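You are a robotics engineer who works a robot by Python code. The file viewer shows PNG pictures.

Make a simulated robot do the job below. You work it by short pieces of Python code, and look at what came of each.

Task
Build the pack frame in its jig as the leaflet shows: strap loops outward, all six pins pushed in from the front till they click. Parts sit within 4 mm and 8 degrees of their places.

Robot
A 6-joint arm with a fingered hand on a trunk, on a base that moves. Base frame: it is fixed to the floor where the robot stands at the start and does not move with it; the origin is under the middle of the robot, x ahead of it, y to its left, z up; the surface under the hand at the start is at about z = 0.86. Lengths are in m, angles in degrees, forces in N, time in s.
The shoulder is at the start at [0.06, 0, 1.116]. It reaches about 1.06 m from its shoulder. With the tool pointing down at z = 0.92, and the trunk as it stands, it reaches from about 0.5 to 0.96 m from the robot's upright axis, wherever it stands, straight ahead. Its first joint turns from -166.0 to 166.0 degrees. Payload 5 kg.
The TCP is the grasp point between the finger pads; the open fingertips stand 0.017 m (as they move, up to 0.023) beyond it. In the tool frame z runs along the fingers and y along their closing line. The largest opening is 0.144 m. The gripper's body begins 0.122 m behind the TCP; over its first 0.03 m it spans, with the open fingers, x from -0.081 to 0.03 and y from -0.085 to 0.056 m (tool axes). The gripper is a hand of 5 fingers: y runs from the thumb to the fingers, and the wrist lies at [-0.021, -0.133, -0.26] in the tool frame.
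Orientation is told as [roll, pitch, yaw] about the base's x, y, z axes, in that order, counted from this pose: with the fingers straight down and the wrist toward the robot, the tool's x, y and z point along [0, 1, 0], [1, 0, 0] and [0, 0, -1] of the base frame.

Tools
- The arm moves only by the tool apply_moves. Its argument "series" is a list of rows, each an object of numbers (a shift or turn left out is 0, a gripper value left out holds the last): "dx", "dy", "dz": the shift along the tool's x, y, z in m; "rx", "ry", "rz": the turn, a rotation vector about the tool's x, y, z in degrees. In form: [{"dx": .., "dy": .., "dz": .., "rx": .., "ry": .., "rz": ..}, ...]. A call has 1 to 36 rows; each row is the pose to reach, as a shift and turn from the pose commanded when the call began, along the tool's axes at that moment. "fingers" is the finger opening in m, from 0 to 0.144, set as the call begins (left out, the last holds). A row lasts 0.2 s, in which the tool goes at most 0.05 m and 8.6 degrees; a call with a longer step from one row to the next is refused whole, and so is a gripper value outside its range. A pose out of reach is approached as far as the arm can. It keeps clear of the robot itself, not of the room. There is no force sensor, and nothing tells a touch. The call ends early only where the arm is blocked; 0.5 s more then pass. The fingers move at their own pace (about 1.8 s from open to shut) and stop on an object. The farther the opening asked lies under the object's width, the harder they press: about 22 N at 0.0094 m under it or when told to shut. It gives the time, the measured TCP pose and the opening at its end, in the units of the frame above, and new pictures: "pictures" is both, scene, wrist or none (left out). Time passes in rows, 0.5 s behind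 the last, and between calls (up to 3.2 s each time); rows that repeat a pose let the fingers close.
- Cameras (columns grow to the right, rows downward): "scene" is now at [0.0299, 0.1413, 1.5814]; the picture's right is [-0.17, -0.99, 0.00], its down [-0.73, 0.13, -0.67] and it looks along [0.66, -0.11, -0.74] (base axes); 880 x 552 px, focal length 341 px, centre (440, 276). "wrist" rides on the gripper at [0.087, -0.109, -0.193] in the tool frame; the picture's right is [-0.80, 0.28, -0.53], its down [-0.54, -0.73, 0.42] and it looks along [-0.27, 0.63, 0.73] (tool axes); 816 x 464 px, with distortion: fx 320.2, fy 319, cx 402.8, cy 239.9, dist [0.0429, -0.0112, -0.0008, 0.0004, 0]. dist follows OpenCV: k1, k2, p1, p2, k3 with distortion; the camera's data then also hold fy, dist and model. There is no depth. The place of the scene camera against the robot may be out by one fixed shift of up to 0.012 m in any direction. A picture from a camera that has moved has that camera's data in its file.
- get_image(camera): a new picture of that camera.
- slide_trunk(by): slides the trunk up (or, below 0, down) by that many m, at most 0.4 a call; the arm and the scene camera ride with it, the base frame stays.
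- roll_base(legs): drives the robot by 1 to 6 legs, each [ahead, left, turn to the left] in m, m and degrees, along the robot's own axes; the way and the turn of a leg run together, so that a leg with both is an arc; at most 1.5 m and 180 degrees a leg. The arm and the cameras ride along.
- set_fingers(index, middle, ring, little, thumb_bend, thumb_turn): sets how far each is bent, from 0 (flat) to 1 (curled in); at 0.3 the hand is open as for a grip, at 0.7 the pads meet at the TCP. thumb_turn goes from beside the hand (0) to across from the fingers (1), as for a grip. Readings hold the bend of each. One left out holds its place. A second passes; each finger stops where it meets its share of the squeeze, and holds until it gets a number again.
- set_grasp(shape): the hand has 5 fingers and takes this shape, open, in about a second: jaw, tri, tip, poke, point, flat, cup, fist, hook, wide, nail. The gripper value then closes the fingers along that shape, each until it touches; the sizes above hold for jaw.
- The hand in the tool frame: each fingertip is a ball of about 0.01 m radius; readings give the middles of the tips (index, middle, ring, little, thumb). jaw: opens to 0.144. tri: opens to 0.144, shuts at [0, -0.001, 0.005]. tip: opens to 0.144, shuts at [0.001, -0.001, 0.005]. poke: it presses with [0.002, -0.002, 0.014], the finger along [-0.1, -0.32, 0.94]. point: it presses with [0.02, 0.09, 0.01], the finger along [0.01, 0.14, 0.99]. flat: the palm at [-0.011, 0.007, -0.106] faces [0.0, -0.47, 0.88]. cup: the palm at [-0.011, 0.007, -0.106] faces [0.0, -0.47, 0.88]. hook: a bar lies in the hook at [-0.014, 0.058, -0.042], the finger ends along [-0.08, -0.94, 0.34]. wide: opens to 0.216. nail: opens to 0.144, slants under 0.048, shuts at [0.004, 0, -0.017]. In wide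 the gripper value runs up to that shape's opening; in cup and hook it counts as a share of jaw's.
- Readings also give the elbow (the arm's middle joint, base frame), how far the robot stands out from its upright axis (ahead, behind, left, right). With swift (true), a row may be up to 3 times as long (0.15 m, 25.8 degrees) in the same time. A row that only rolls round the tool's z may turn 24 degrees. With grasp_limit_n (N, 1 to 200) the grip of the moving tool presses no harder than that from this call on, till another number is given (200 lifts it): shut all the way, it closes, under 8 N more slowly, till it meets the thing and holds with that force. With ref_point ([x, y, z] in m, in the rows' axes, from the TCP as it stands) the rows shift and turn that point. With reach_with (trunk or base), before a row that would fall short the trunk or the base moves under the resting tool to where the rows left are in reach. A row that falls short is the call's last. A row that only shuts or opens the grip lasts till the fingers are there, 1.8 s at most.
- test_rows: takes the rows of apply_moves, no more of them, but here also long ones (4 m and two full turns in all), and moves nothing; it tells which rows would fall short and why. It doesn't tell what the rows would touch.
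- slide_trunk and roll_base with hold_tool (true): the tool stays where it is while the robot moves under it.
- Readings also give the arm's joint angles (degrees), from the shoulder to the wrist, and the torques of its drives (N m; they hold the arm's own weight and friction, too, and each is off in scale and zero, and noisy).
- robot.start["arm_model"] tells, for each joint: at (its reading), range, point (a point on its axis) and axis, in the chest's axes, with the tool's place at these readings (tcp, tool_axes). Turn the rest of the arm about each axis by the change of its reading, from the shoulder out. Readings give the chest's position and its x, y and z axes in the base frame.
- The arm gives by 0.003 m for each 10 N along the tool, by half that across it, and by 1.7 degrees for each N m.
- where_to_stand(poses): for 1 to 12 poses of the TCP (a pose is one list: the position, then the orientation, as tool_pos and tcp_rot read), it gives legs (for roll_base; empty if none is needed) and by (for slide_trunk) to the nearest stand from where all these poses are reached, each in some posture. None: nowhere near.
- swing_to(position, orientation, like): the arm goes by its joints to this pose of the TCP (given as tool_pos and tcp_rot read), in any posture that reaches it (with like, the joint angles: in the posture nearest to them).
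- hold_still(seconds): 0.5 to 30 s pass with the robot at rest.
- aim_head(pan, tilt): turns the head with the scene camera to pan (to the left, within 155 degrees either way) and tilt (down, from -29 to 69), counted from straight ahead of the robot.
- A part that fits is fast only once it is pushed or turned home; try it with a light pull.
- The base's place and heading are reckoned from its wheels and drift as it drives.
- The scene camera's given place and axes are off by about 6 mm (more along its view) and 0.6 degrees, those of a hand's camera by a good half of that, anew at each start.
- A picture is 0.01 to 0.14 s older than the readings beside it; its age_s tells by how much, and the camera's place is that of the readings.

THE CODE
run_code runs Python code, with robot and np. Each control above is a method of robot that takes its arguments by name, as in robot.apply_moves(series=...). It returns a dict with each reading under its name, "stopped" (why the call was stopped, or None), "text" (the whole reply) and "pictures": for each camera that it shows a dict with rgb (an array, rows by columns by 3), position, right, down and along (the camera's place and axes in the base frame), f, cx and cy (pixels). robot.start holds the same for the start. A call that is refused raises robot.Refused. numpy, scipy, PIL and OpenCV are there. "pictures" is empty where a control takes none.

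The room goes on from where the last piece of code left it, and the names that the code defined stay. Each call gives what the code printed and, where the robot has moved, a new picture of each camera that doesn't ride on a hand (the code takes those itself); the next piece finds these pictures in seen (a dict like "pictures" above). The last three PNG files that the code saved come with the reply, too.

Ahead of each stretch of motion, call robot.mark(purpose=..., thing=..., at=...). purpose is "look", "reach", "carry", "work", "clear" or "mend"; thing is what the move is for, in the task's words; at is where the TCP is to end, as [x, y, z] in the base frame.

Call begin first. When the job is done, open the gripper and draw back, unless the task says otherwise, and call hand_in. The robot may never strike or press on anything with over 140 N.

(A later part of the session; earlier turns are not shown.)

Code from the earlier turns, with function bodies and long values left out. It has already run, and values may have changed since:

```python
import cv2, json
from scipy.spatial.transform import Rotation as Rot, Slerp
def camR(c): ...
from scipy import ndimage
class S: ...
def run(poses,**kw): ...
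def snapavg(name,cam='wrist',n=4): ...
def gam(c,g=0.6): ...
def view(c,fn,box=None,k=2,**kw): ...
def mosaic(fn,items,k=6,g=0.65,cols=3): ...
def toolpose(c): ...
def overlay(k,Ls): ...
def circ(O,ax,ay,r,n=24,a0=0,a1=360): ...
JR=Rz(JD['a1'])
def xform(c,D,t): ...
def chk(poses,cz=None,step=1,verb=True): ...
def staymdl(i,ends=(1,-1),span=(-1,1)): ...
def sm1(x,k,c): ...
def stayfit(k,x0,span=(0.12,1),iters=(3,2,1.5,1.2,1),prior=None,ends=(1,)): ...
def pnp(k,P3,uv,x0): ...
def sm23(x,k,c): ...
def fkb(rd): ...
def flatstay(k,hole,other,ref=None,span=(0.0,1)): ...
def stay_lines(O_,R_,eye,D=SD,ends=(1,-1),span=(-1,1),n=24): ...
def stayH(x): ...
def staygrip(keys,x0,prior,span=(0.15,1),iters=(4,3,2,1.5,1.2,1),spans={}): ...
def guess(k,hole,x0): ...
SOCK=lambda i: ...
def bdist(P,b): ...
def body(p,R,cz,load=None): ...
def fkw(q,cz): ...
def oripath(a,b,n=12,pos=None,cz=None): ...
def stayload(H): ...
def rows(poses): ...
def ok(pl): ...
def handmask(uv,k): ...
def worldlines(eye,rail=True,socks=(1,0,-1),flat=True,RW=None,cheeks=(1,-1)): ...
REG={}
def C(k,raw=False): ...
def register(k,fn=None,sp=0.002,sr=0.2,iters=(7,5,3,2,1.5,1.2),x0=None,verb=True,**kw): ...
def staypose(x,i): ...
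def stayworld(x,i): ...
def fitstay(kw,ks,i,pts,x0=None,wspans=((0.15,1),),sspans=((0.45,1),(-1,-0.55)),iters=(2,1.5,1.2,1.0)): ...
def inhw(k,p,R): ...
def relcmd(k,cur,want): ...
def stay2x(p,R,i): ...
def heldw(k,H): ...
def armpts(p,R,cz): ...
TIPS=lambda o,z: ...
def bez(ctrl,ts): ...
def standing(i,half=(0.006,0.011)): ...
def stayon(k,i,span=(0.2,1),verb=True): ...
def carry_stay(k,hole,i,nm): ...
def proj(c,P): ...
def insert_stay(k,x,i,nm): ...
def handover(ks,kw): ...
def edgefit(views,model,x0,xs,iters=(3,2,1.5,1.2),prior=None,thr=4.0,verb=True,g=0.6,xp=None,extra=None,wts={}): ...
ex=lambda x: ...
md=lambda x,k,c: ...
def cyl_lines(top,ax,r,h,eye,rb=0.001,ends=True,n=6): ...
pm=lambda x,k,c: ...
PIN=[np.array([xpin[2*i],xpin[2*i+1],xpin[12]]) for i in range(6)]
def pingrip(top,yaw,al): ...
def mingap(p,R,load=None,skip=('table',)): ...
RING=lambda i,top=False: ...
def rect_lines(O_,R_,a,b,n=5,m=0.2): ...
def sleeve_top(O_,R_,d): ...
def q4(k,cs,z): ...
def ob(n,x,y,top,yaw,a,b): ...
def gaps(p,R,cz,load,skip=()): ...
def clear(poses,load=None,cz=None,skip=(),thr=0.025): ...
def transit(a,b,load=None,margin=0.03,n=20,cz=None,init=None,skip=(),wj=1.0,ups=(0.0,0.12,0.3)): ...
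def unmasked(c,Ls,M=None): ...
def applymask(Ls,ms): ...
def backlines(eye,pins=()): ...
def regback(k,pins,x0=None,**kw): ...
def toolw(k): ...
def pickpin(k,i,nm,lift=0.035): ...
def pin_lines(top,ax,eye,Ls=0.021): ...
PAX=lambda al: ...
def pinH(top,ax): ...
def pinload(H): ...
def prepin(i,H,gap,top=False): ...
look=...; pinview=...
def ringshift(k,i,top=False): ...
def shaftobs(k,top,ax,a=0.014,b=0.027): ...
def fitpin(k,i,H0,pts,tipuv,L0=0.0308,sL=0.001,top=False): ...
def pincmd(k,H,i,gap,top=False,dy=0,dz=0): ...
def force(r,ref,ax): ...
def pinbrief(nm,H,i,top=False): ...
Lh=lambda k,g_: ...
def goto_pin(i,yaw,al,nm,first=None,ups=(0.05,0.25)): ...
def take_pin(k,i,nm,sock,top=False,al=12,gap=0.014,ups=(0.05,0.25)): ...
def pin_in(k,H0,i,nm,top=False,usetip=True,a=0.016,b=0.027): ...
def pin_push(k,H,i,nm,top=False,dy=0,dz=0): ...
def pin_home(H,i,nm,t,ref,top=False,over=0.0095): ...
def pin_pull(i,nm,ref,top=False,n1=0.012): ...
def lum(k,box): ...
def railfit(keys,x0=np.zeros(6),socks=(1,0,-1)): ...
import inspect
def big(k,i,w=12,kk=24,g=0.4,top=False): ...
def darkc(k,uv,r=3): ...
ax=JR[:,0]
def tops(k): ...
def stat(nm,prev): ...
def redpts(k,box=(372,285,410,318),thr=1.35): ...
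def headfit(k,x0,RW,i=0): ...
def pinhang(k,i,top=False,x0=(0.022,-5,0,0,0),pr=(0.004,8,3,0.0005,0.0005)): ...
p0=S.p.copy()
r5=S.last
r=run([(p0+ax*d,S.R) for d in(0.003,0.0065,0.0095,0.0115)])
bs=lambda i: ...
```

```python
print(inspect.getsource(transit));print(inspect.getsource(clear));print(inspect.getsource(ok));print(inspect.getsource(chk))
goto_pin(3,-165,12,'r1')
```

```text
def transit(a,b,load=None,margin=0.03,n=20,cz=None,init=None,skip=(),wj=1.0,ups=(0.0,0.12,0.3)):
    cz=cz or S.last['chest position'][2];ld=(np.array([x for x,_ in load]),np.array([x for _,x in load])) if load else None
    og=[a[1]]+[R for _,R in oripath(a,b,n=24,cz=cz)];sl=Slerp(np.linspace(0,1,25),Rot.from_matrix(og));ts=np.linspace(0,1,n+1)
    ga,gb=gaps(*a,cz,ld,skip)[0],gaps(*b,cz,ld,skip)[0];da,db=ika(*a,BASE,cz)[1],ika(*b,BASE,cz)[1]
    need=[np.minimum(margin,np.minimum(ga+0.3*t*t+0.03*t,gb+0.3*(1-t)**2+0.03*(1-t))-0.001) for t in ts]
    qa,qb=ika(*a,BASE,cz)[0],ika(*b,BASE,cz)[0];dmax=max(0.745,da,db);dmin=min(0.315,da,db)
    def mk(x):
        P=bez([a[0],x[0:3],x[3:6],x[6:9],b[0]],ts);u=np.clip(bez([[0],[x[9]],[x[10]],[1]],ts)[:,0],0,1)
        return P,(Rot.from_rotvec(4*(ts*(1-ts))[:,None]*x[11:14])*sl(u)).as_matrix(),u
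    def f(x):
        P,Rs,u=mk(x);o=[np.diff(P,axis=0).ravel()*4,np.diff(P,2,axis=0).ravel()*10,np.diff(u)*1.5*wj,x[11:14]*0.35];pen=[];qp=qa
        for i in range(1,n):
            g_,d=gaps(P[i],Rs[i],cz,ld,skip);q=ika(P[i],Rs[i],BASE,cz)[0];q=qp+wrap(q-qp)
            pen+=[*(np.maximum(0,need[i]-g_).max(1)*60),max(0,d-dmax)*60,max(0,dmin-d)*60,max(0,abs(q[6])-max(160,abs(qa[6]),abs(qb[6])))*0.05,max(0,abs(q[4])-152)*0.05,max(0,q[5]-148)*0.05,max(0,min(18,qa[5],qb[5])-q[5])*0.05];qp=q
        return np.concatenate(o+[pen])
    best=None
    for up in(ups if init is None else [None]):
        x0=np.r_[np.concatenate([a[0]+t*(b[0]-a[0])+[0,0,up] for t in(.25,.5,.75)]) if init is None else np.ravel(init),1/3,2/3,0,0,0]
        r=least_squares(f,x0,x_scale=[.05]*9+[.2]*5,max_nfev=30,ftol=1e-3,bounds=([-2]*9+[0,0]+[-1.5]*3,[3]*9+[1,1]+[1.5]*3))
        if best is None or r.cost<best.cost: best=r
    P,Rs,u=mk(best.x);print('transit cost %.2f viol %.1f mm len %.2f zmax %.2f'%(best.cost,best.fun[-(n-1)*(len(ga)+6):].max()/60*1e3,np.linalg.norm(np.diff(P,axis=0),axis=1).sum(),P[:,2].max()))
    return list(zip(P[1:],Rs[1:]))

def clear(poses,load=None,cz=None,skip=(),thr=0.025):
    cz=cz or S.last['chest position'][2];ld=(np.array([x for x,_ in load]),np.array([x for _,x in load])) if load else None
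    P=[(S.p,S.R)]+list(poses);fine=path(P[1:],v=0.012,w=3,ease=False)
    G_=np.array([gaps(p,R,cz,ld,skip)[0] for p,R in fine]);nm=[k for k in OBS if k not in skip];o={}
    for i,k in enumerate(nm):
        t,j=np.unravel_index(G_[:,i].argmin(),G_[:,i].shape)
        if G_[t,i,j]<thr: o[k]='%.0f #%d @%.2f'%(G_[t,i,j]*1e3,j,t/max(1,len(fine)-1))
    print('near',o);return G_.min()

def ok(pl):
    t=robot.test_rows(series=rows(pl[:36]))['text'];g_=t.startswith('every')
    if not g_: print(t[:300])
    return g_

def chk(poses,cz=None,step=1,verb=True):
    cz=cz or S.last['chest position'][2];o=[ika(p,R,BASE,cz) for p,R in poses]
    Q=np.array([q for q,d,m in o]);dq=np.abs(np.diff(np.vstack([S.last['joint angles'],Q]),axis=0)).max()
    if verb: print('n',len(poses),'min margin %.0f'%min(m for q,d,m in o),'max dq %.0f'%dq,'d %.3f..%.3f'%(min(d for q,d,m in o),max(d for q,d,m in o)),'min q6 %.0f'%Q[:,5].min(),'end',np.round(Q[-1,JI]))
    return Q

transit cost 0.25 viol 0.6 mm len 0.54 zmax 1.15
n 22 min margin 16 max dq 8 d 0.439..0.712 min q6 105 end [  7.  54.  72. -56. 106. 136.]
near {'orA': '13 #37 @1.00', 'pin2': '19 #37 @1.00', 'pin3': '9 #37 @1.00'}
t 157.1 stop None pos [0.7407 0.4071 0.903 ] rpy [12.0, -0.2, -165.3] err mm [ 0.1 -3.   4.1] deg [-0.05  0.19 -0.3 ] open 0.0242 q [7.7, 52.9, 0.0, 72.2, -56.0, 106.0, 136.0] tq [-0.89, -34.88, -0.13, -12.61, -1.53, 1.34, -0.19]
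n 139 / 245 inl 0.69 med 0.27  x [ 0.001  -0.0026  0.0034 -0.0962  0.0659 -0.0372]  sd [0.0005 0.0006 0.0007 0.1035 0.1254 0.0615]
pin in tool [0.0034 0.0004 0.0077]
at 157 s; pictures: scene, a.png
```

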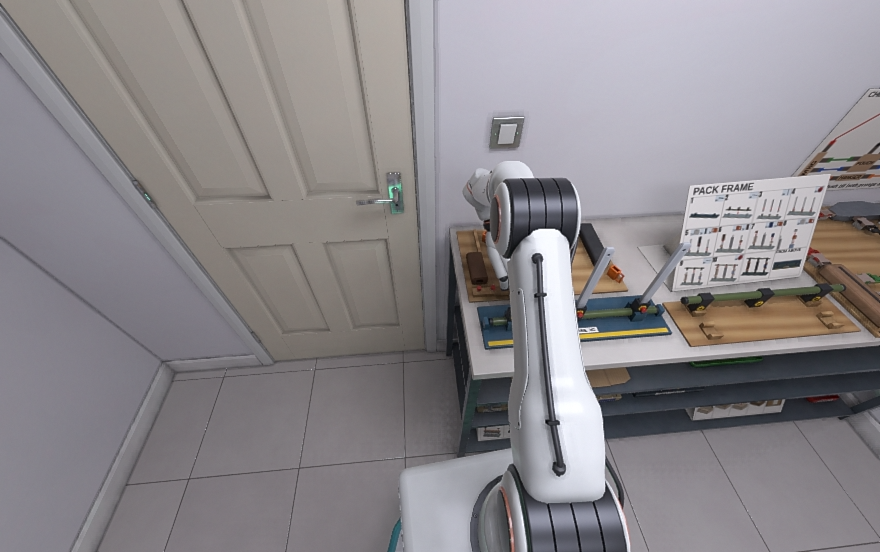

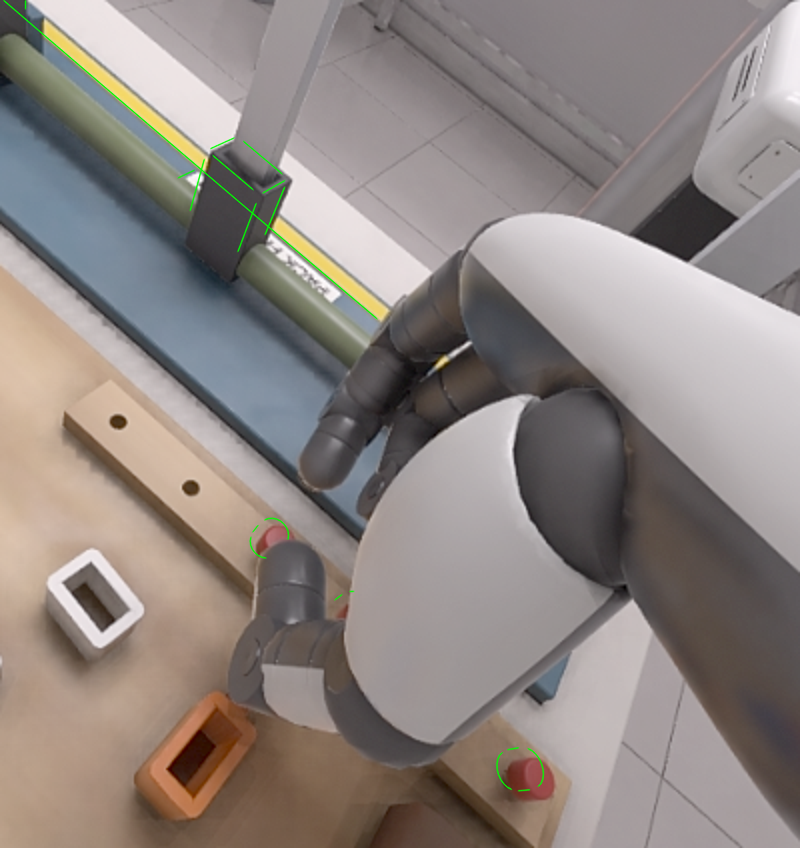

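```python
print(np.array(PIN))
for x0 in([-0.002,0.001,0.0005],[0,0,0],[0.001,0.002,0.002],[-0.002,0.003,0.0]):
    x,Ls=regback('r1',[0,1,2,3],x0=np.array(x0+[0,0,0]),iters=(8,6,4,3,2,1.5,1.2));print('pin in tool',inhw('r1',PIN[3],np.eye(3))[0])
REG.pop('r1');c=C('r1');Lall=backlines(c['position'],[0,1,2,3])+[circ(np.r_[PIN[j][:2],PIN[j][2]-0.0103-0.008],[1,0,0],[0,1,0],0.003) for j in(4,5)]
view(gam(S.pics['r1'],0.6),'a.png',(150,0,650,464),2.5,**overlay('r1',Lall))
view(gam(S.pics['r1'],0.7),'b.png',None,2)
```

```text
[[0.7511 0.5257 0.899 ]
 [0.748  0.4862 0.899 ]
 [0.7448 0.4467 0.899 ]
 [0.7417 0.407  0.899 ]
 [0.7385 0.3674 0.899 ]
 [0.7352 0.3278 0.899 ]]
n 209 / 245 inl 0.78 med 0.26  x [-0.0007 -0.0057  0.001  -0.1718  0.1088 -0.116 ]  sd [0.0005 0.0005 0.0005 0.0742 0.1231 0.045 ]
pin in tool [ 0.0014 -0.0023  0.0048]
n 211 / 246 inl 0.78 med 0.26  x [-0.0007 -0.0057  0.001  -0.1692  0.1076 -0.1196]  sd [0.0005 0.0005 0.0005 0.0743 0.1231 0.0447]
pin in tool [ 0.0014 -0.0023  0.0048]
n 211 / 253 inl 0.77 med 0.26  x [-0.0007 -0.0057  0.001  -0.1706  0.1077 -0.1201]  sd [0.0005 0.0005 0.0005 0.0744 0.1231 0.0449]
pin in tool [ 0.0014 -0.0023  0.0048]
n 187 / 248 inl 0.83 med 0.24  x [-0.0007 -0.0055  0.001  -0.1838  0.1081 -0.1116]  sd [0.0005 0.0005 0.0005 0.0772 0.1253 0.0475]
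pin in tool [ 0.0015 -0.0022  0.0048]
at 157 s; pictures: a.png, b.png
```

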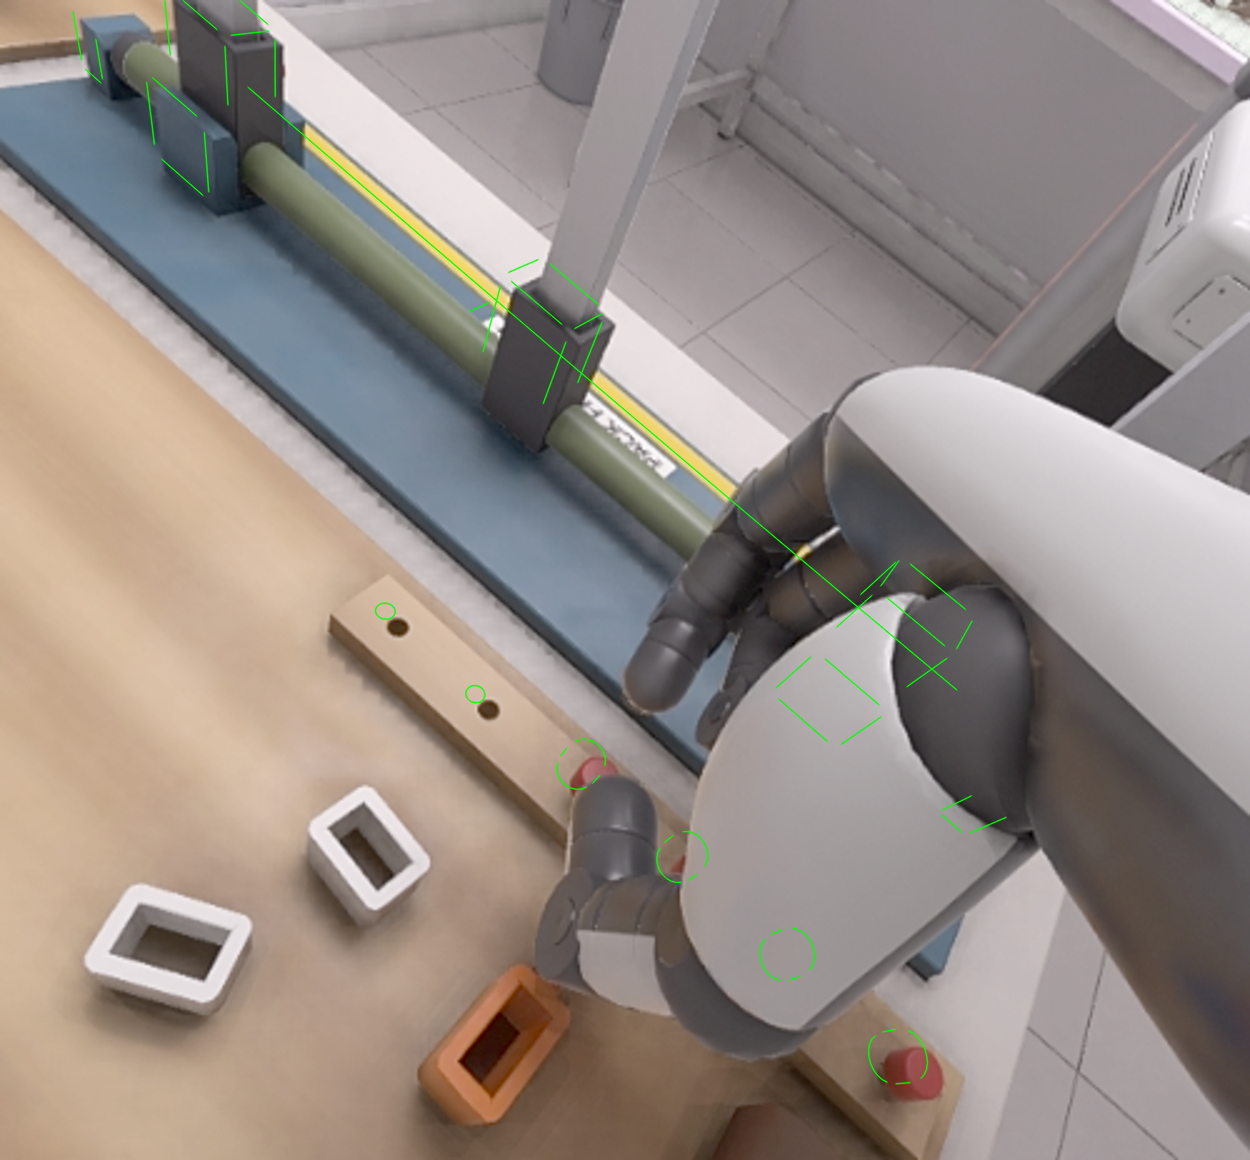

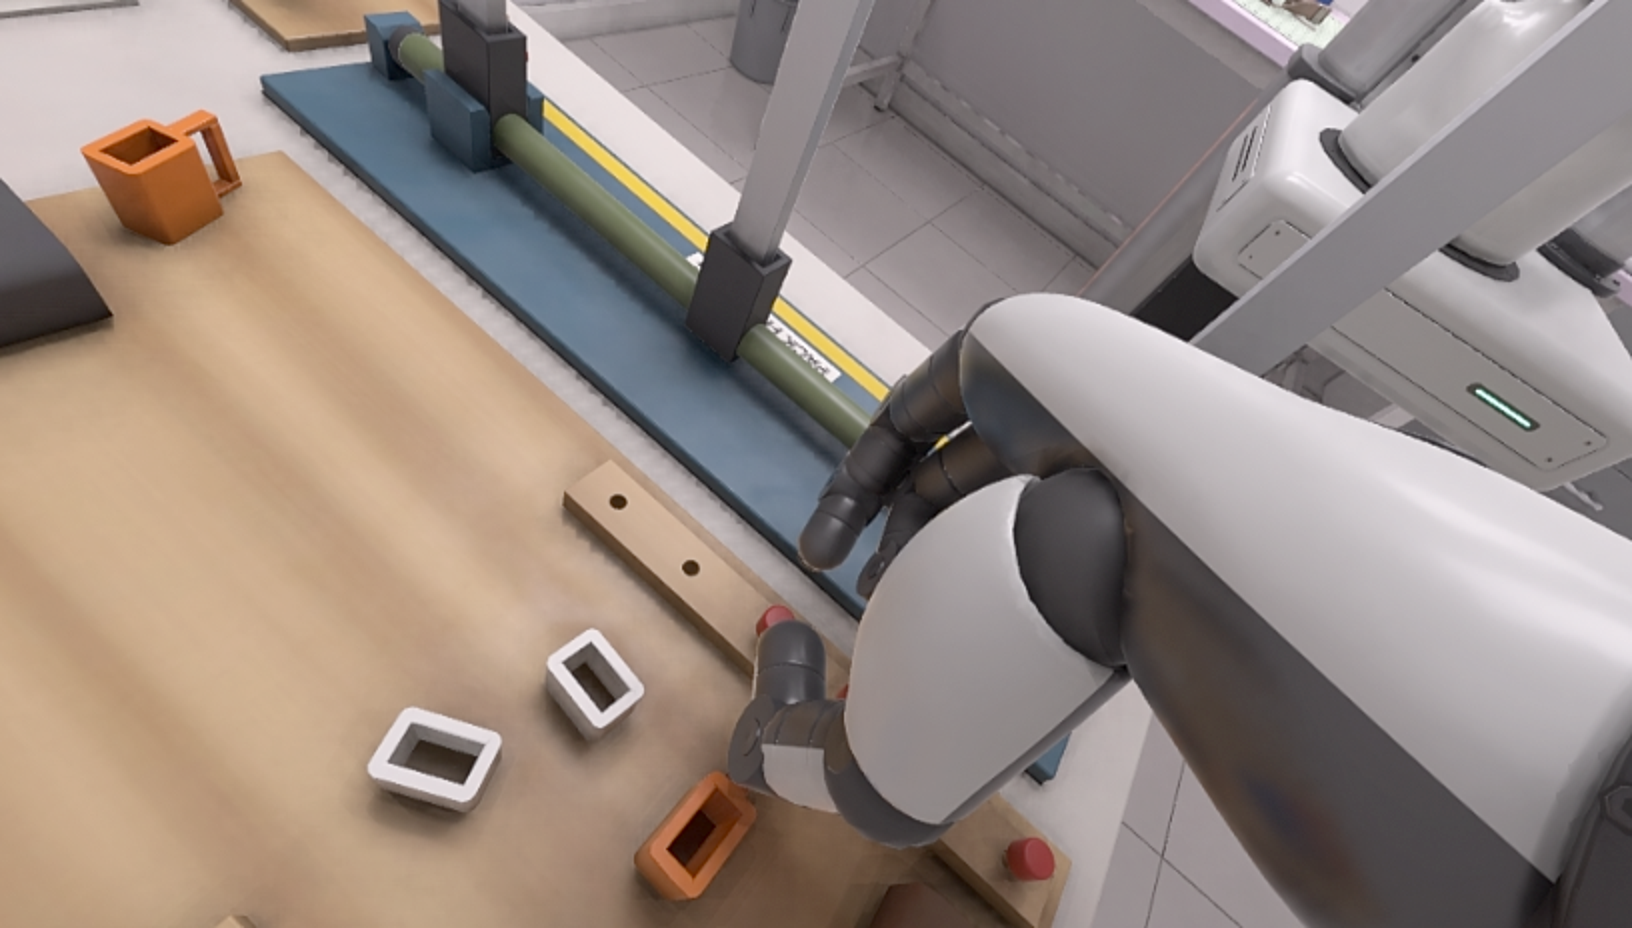

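```python
x,Ls=regback('r1',[0,1,2,3],x0=np.array([-0.0007,-0.0057,0.001,-0.17,0.1,-0.12]),iters=(3,2,1.5,1.2));print('pin in tool',inhw('r1',PIN[3],np.eye(3))[0])
Lall=backlines(C('r1')['position'],[0,1,2,3])+[circ(np.r_[PIN[j][:2],PIN[j][2]-0.0103-0.008],[1,0,0],[0,1,0],0.003) for j in(4,5)]
ov=overlay('r1',Lall)
mosaic('a.png',[(S.pics['r1'],b,ov) for b in[(365,290,415,340),(490,405,540,455),(300,242,355,292)]],k=11,g=0.7)
```

```text
n 211 / 242 inl 0.76 med 0.28  x [-0.0008 -0.0058  0.001  -0.1634  0.0978 -0.1248]  sd [0.0005 0.0005 0.0005 0.0749 0.1237 0.0455]
pin in tool [ 0.0014 -0.0023  0.0048]
at 157 s; pictures: a.png
```

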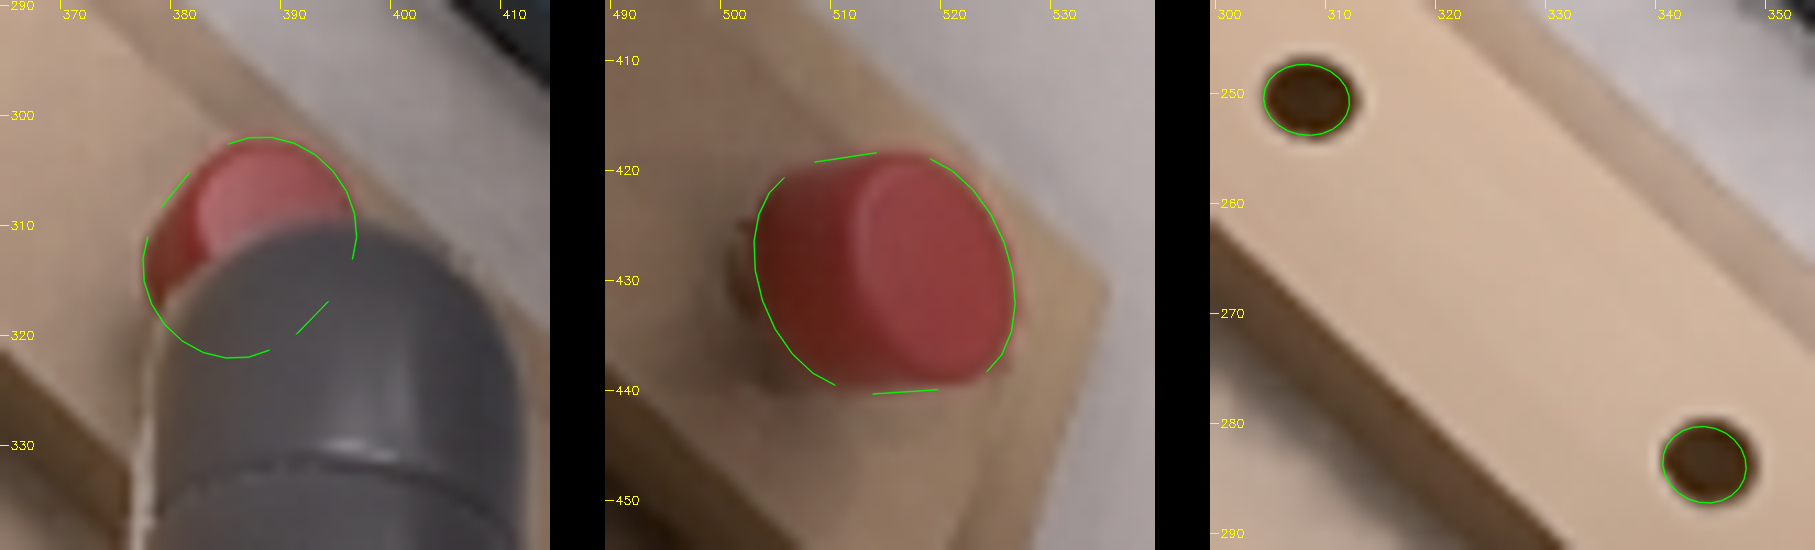

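```python
PINT=np.array([0.0035,-0.0027,-0.009])
H3=take_pin('r1',3,'r2',1)
```

```text
move [-0.0002 -0.0009 -0.014 ]
t 158.4 stop None pos [0.7413 0.4062 0.8886] rpy [12.0, -0.2, -165.3] err mm [ 1.  -2.9  3.6] deg [-0.05  0.19 -0.3 ] open 0.0242 q [7.8, 54.5, 0.0, 71.6, -55.4, 104.8, 136.9] tq [-1.73, -34.25, -0.17, -13.62, -1.6, 1.38, -0.19]
t 160.1 stop None pos [0.7413 0.4063 0.8886] rpy [12.0, -0.2, -165.3] err mm [ 1.  -2.8  3.6] deg [-0.05  0.19 -0.3 ] open 0.0029 q [7.8, 54.5, 0.0, 71.6, -55.4, 104.8, 136.9] tq [-1.25, -35.19, 0.11, -13.65, -1.71, 1.4, -0.25]
[[0.0057, 0.0105, -0.0149], [0.0033, -0.0162, -0.018]]
t 161.6 stop None pos [0.74   0.4071 0.9255] rpy [12.0, -0.2, -165.3] err mm [-0.3 -2.   4.5] deg [-0.05  0.19 -0.3 ] open 0.0027 q [7.8, 50.6, 0.0, 72.7, -57.0, 108.2, 134.1] tq [-1.96, -33.24, -0.15, -13.4, -1.79, 1.41, -0.34]
[[ 0.0061  0.0111 -0.0144]
 [ 0.0033 -0.0162 -0.018 ]]
transit cost 0.19 viol 1.4 mm len 0.50 zmax 1.13
n 20 min margin 17 max dq 13 d 0.323..0.709 min q6 97 end [ 61.  45. 140.  58.  97.  62.]
near {'tube': '14 #40 @1.00', 'sock1': '12 #40 @1.00', 'cheek1': '5 #40 @1.00'}
t 166.1 stop None pos [0.5887 0.467  0.9197] rpy [-79.2, 0.1, 85.3] err mm [-0.2 -2.5  4.9] deg [-0.12 -0.19 -0.14] open 0.0017 q [61.0, 44.0, 0.0, 140.6, 57.7, 97.3, 62.2] tq [-2.3, -20.67, -0.85, -1.09, -0.59, 3.09, 0.03]
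n 75 / 96 inl 0.87 med 0.17  x [ 0.0003  0.0007  0.003   0.001  -0.0223  0.0157]  sd [0.0018 0.0009 0.0006 0.087  0.1416 0.1439]
r2d ring off [-0.08  1.5   9.5 ]
sr2d ring off [-0.39  0.99  9.6 ]
tip vs ring (back,left,up) mm [-14.3  -3.7   0.9] axis [ 1.     -0.0021  0.0036]
at 166 s; pictures: scene, c.png, a.png, b.png
```

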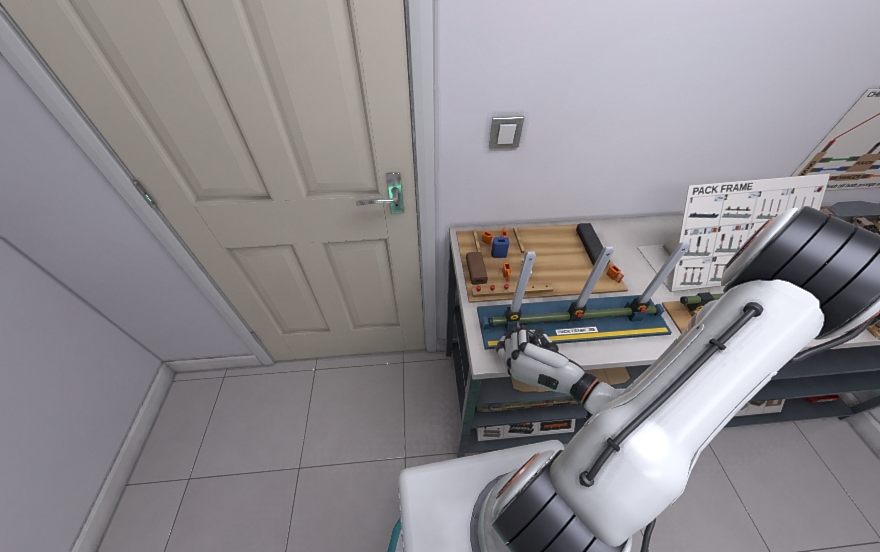

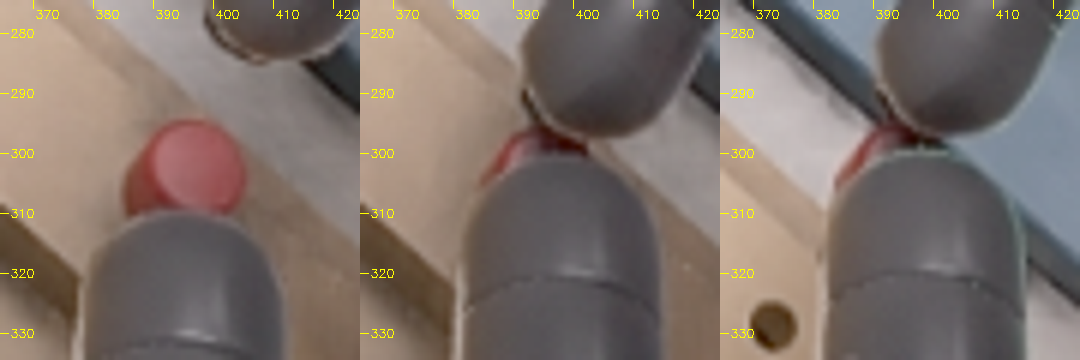

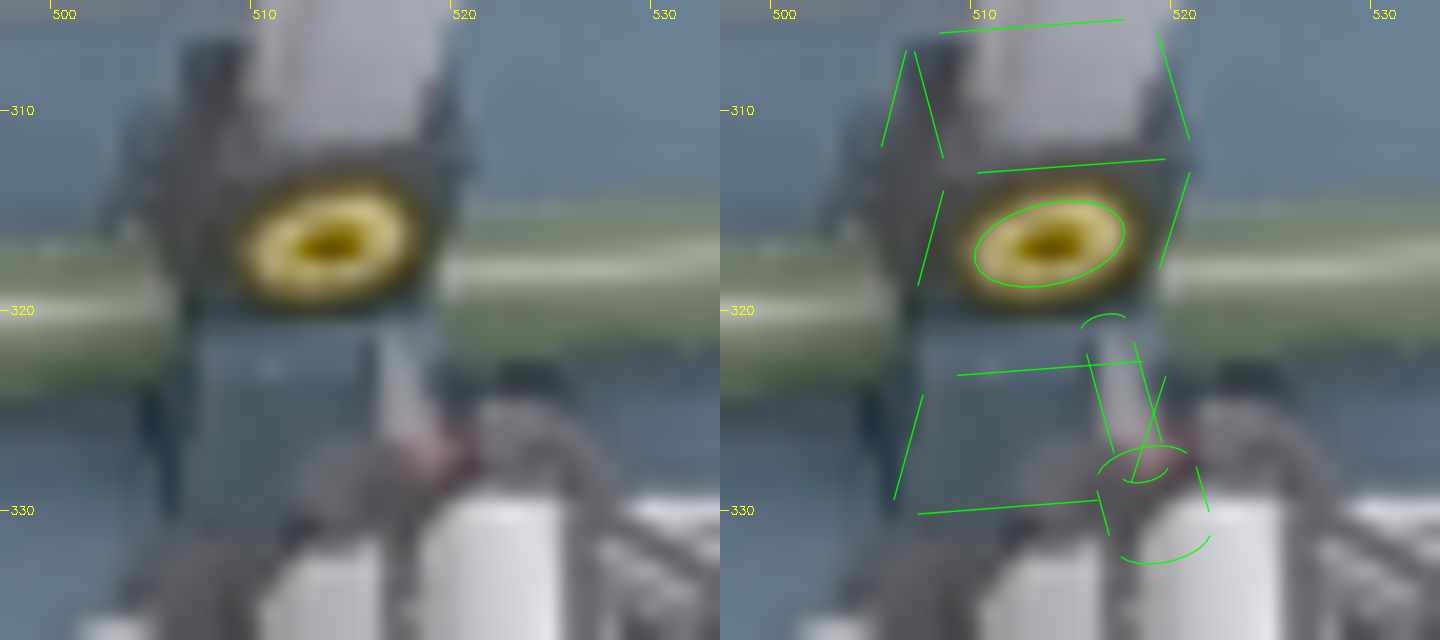

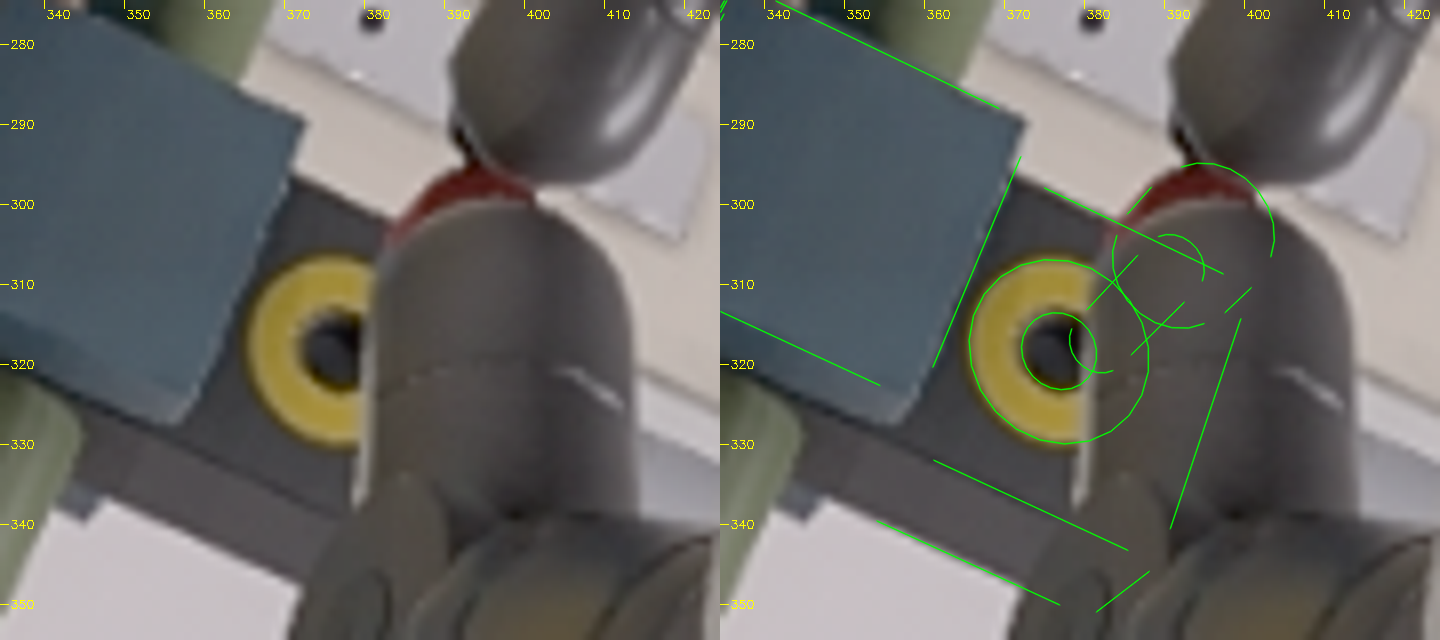

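```python
H3b=pin_in('r2d',H3,1,'r2d',a=0.014,b=0.026)
print(H3b);pinview('r2d',H3b,1)
mosaic('c.png',[(S.pics[k],(365,290,410,335)) for k in ['p4','q2d','r2d']],k=13,g=0.5,cols=3)
```

```text
[[  2.1   2.6   2.7   2.4   2.2   2.1   1.8]
 [ 89.3 104.6 109.9 106.5 105.3 102.3  95.7]] [516.6686 320.8966]
n 28 / 29 inl 0.82 med 0.07  x [  0.0041  -0.0024  -0.0084 -10.3642  -0.2027   0.0307]  sd [0.0004 0.0004 0.0006 2.5221 1.5442 0.0003]
scene res [ 1.1 -0.3 -0.5 -0.7 -0.3  0.3  0.5 -0. ]
tip [-14.2  -4.1   0.3]
(array([ 0.0041, -0.0024, -0.0084]), array([[ 0.9837,  0.    , -0.1799],
       [-0.0006,  1.    , -0.0035],
       [ 0.1799,  0.0035,  0.9837]]))
tip vs ring (back,left,up) mm [-14.2  -4.1   0.3] axis [ 1.     -0.0056 -0.0075]
at 166 s; pictures: a.png, b.png, c.png
```

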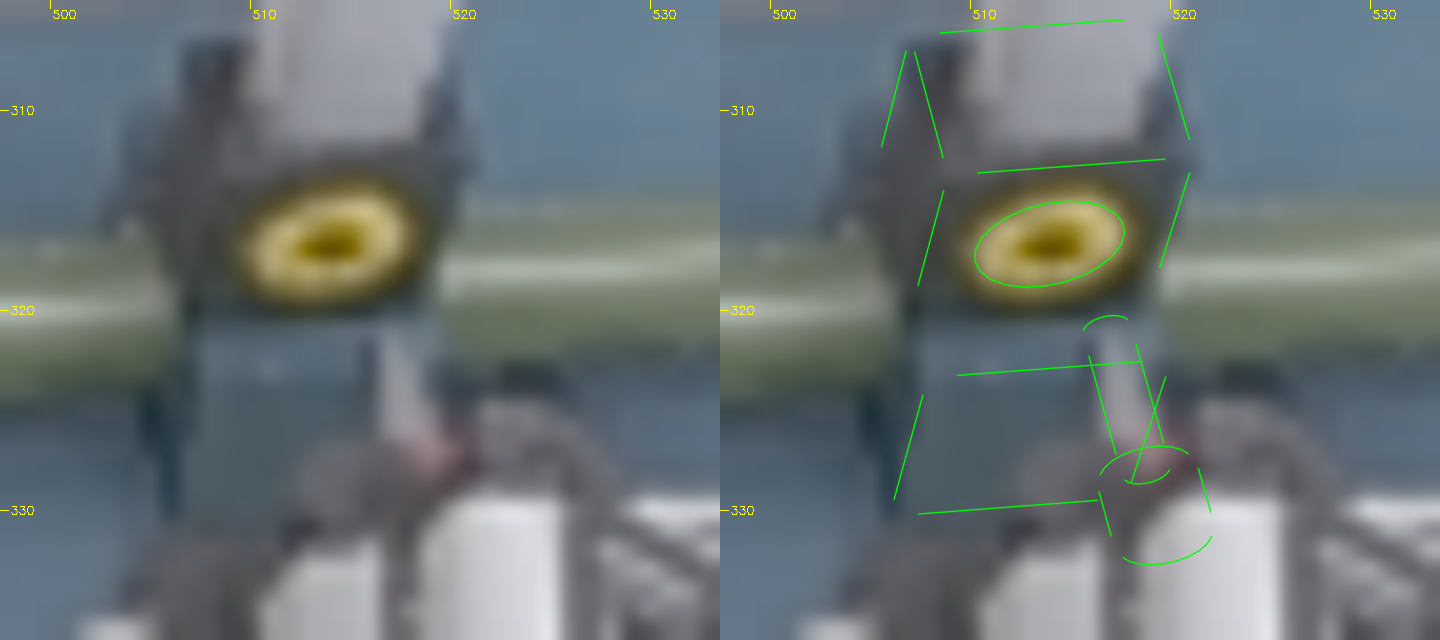

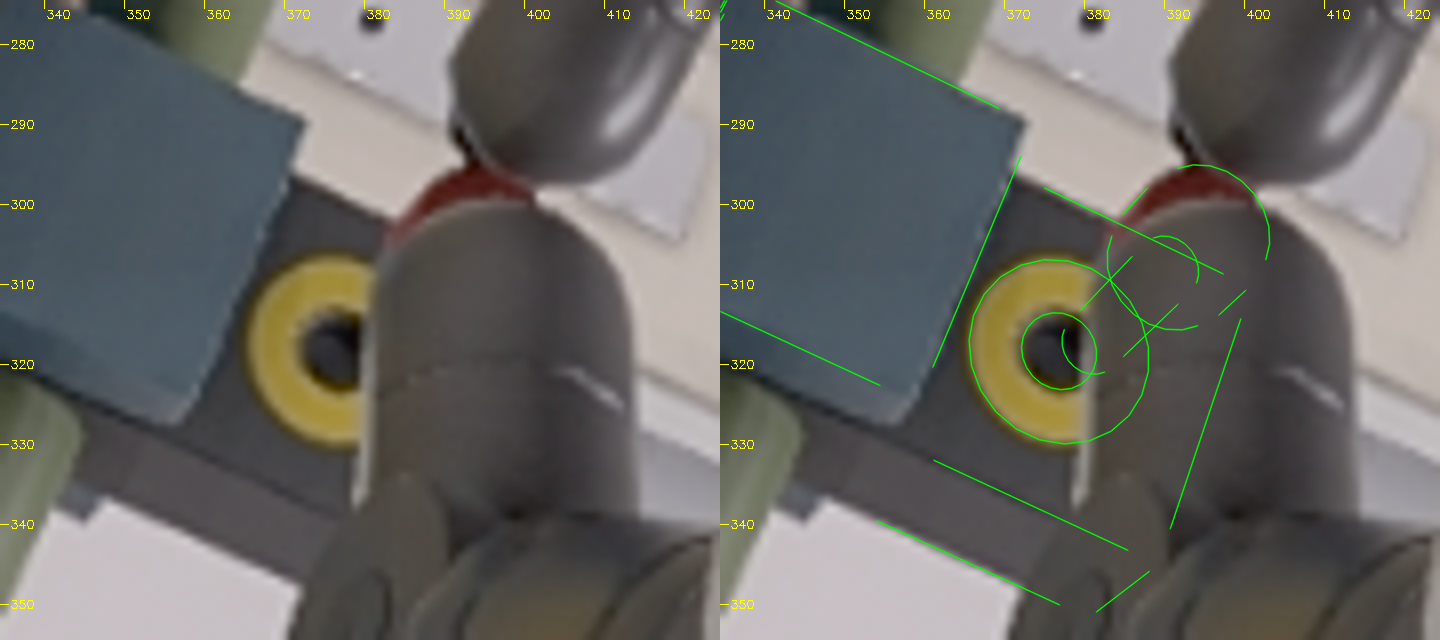

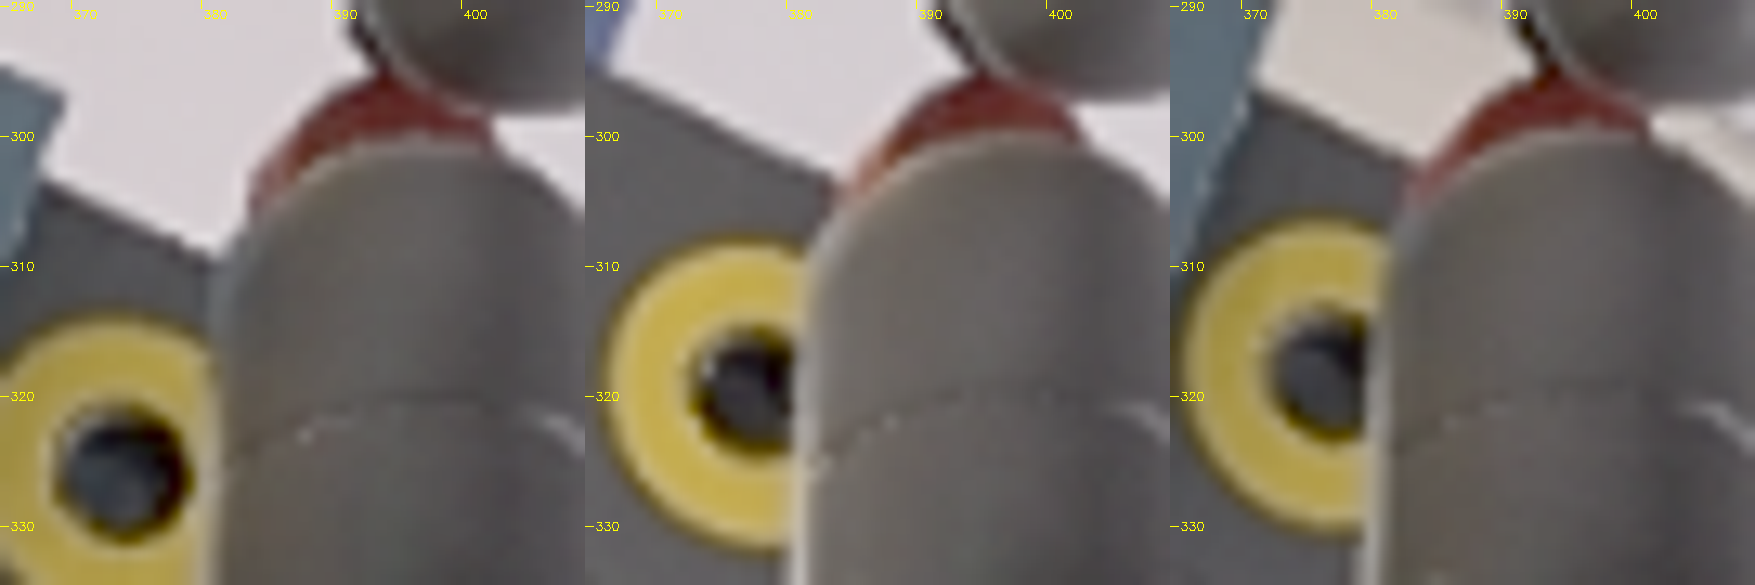

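```python
cm=pincmd('r2d',H3b,1,0.004,dz=0.0003)
robot.mark(purpose='carry',thing='pin',at=cm[0].tolist())
p0=S.p.copy();d=cm[0]-p0
r=run([(p0+JR@((JR.T@d)*[f,g,g]),cm[1]) for f,g in((0.3,0.55),(0.7,1),(1,1))])
look('r3');ringshift('r3',1);ringshift('sr3',1);pinview('r3',H3b,1)
```

```text
t 167.1 stop None pos [0.6001 0.4717 0.919 ] rpy [-79.2, 0.0, 85.8] err mm [ 0.7 -1.   4.4] deg [0.02 0.23 0.04] open 0.0016 q [59.0, 44.4, 0.0, 139.9, 59.0, 97.6, 62.3] tq [-1.3, -20.92, -0.07, -1.71, -0.91, 3.18, -0.01]
n 58 / 86 inl 0.71 med 0.19  x [-0.0002  0.0019  0.0027 -0.0136 -0.0174  0.0196]  sd [0.0025 0.001  0.0006 0.115  0.142  0.1465]
r3 ring off [ 0.68 -0.38  9.5 ]
sr3 ring off [-0.45  0.74  9.6 ]
tip vs ring (back,left,up) mm [-8.8  6.   0.9] axis [ 1.      0.0061 -0.0069]
at 167 s; pictures: scene, a.png, b.png
```

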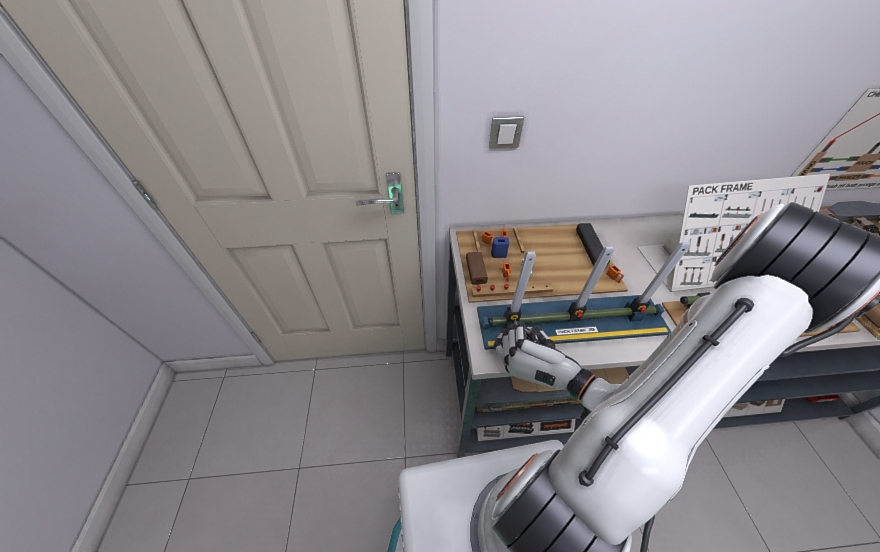

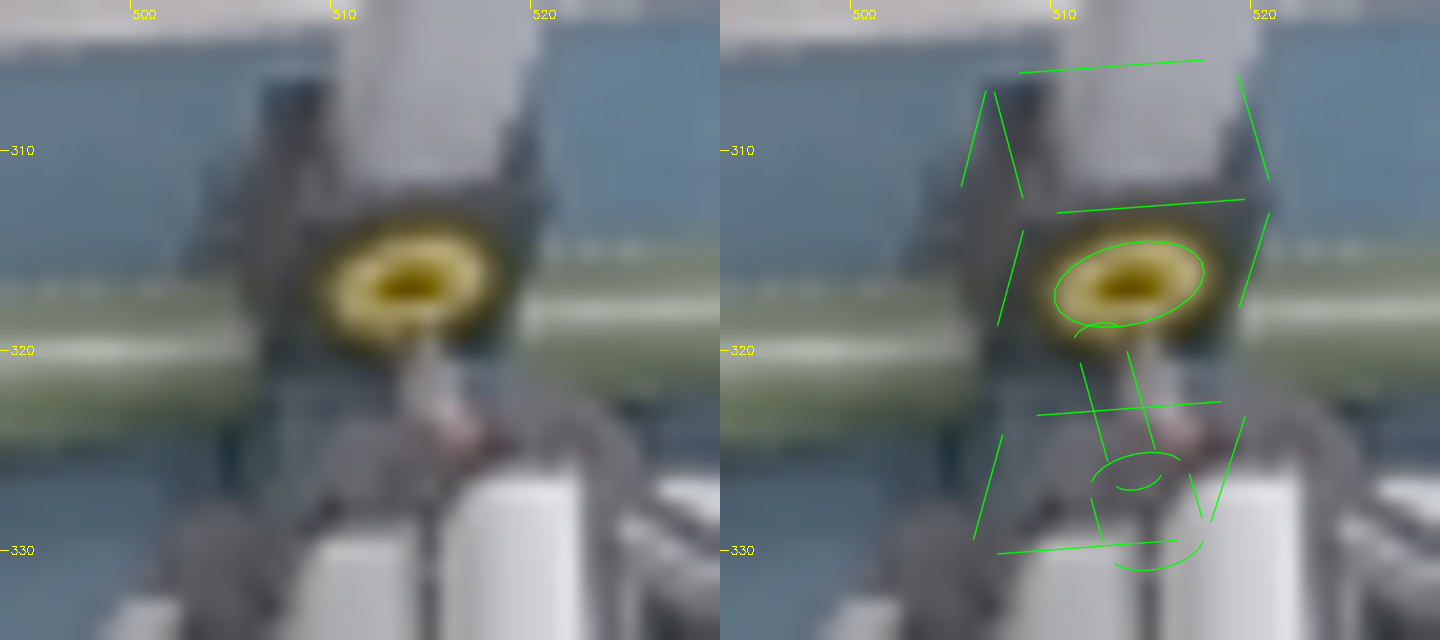

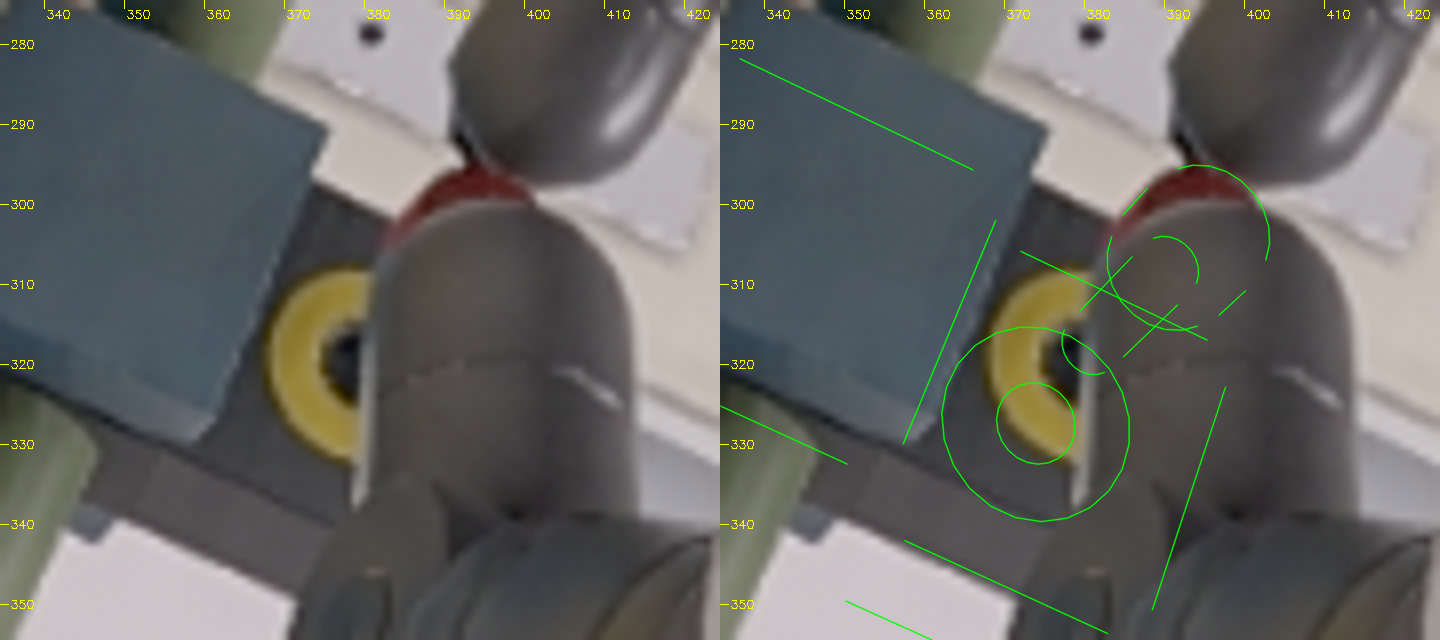

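```python
def predx(k,prev):
    """registration offset that puts camera k where the last good one plus the commanded step says"""
    a,b=S.pics[prev],S.pics[k];tp_,tR_=toolw(prev);D=b['cR']@a['cR'].T;p=tp_+b['cp']-a['cp'];pos=p+D@(C(prev)['position']-tp_)
    REG.pop(k,None);c=C(k);rv=Rot.from_matrix(D@camR(C(prev))@camR(c).T).as_rotvec(degrees=True);return np.r_[pos-c['position'],rv]
print(predx('r3','r2d'));print(toolpose('r3')[0],S.pics['r3']['rd']['tool_pos'],toolpose('r2d')[0],S.pics['r2d']['rd']['tool_pos'])
```

```text
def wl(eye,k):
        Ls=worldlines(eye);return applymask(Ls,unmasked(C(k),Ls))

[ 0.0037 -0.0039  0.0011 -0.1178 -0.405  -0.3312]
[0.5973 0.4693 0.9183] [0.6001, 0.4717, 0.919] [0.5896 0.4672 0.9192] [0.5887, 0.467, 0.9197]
at 167 s; pictures: none, as the robot has not moved
```

```python
def score(k,Ls,g=0.6):
    c=C(k);im=cv2.GaussianBlur(255*(c['rgb'].astype(np.float32)/255)**g,(0,0),0.5);uv=[proj(c,L) for L in Ls];tn=np.vstack([np.gradient(u,axis=0) for u in uv]);uv=np.vstack(uv)
    tn/=np.linalg.norm(tn,axis=1)[:,None]+1e-9;nn=tn[:,::-1]*[1,-1];f=lambda q:np.stack([ndimage.map_coordinates(im[...,ch],[q[:,1],q[:,0]],order=1,mode='nearest') for ch in range(3)],-1)
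    return np.minimum(np.linalg.norm(f(uv+nn*0.6)-f(uv-nn*0.6),axis=1),25).mean()
def regms(k,Lf,starts,sp=0.003,sr=0.15,iters=(4,3,2,1.5,1.2),mask=None,verb=True,xp=None):
    """registration from several starts; Lf(eye) gives the world lines"""
    res=[]
    for x0 in starts:
        REG.pop(k,None);c=C(k);cp=c['position'];x0=np.r_[x0,np.zeros(6-len(x0))];Ls=Lf(cp+x0[:3])
        if 'dist' in c: c1=xform(c,np.eye(3),x0[:3]);Ls=applymask(Ls,unmasked(c1,Ls) if mask is None else unmasked(c1,Ls,mask))
        def md(x,k_,c_): D=Rot.from_rotvec(x[3:],degrees=True).as_matrix();return [(l-cp-x[:3])@D+cp for l in Ls]
        x=edgefit([k],md,x0,[.001]*3+[.1]*3,iters=iters,prior=[sp]*3+[sr]*3,xp=np.zeros(6) if xp is None else np.r_[xp,np.zeros(6-len(xp))],verb=False)
        D=Rot.from_rotvec(x[3:],degrees=True).as_matrix();REG[k]=(D,cp+x[:3]-D@cp);res.append((score(k,Ls),x,REG[k],Ls))
    res.sort(key=lambda a:-a[0]);REG[k]=res[0][2]
    if verb: print(k,'scores',np.round([a[0] for a in res],1),'x',np.round(res[0][1]*[1e3,1e3,1e3,1,1,1],2))
    return res[0][1],res[0][3]
def spread(k,x0,d=0.004):
    c=C(k);return [np.array(x0[:3])+a*c['right']*d+b*c['down']*d for a,b in((0,0),(1,0),(-1,0),(0,1),(0,-1))]
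WL=worldlines
def look(nm,prev=None,n=3,ns=5,take=True):
    if take: snapavg(nm,n=n);snapavg('s'+nm,'scene',n=ns)
    x0=predx(nm,prev)[:3] if prev else np.array([0.001,0.002,0.002])
    regms(nm,WL,spread(nm,x0),sp=0.0015 if prev else 0.003,xp=x0)
    register('s'+nm,fn=WL,sp=0.002,sr=0.1,iters=(3,2,1.5,1.2,1),verb=False)
look('r3','r2d',take=False);ringshift('r3',1);ringshift('sr3',1);pinview('r3',H3b,1)
```

```text
r3 scores [21.6 21.  20.6 20.4 20. ] x [ 4.41 -4.22  2.25  0.09 -0.04 -0.02]
r3 ring off [-0.18  0.83  9.48]
sr3 ring off [-0.45  0.74  9.6 ]
tip vs ring (back,left,up) mm [-3.6  0.9 -0.5] axis [ 1.      0.0054 -0.0067]
at 167 s; pictures: a.png, b.png
```

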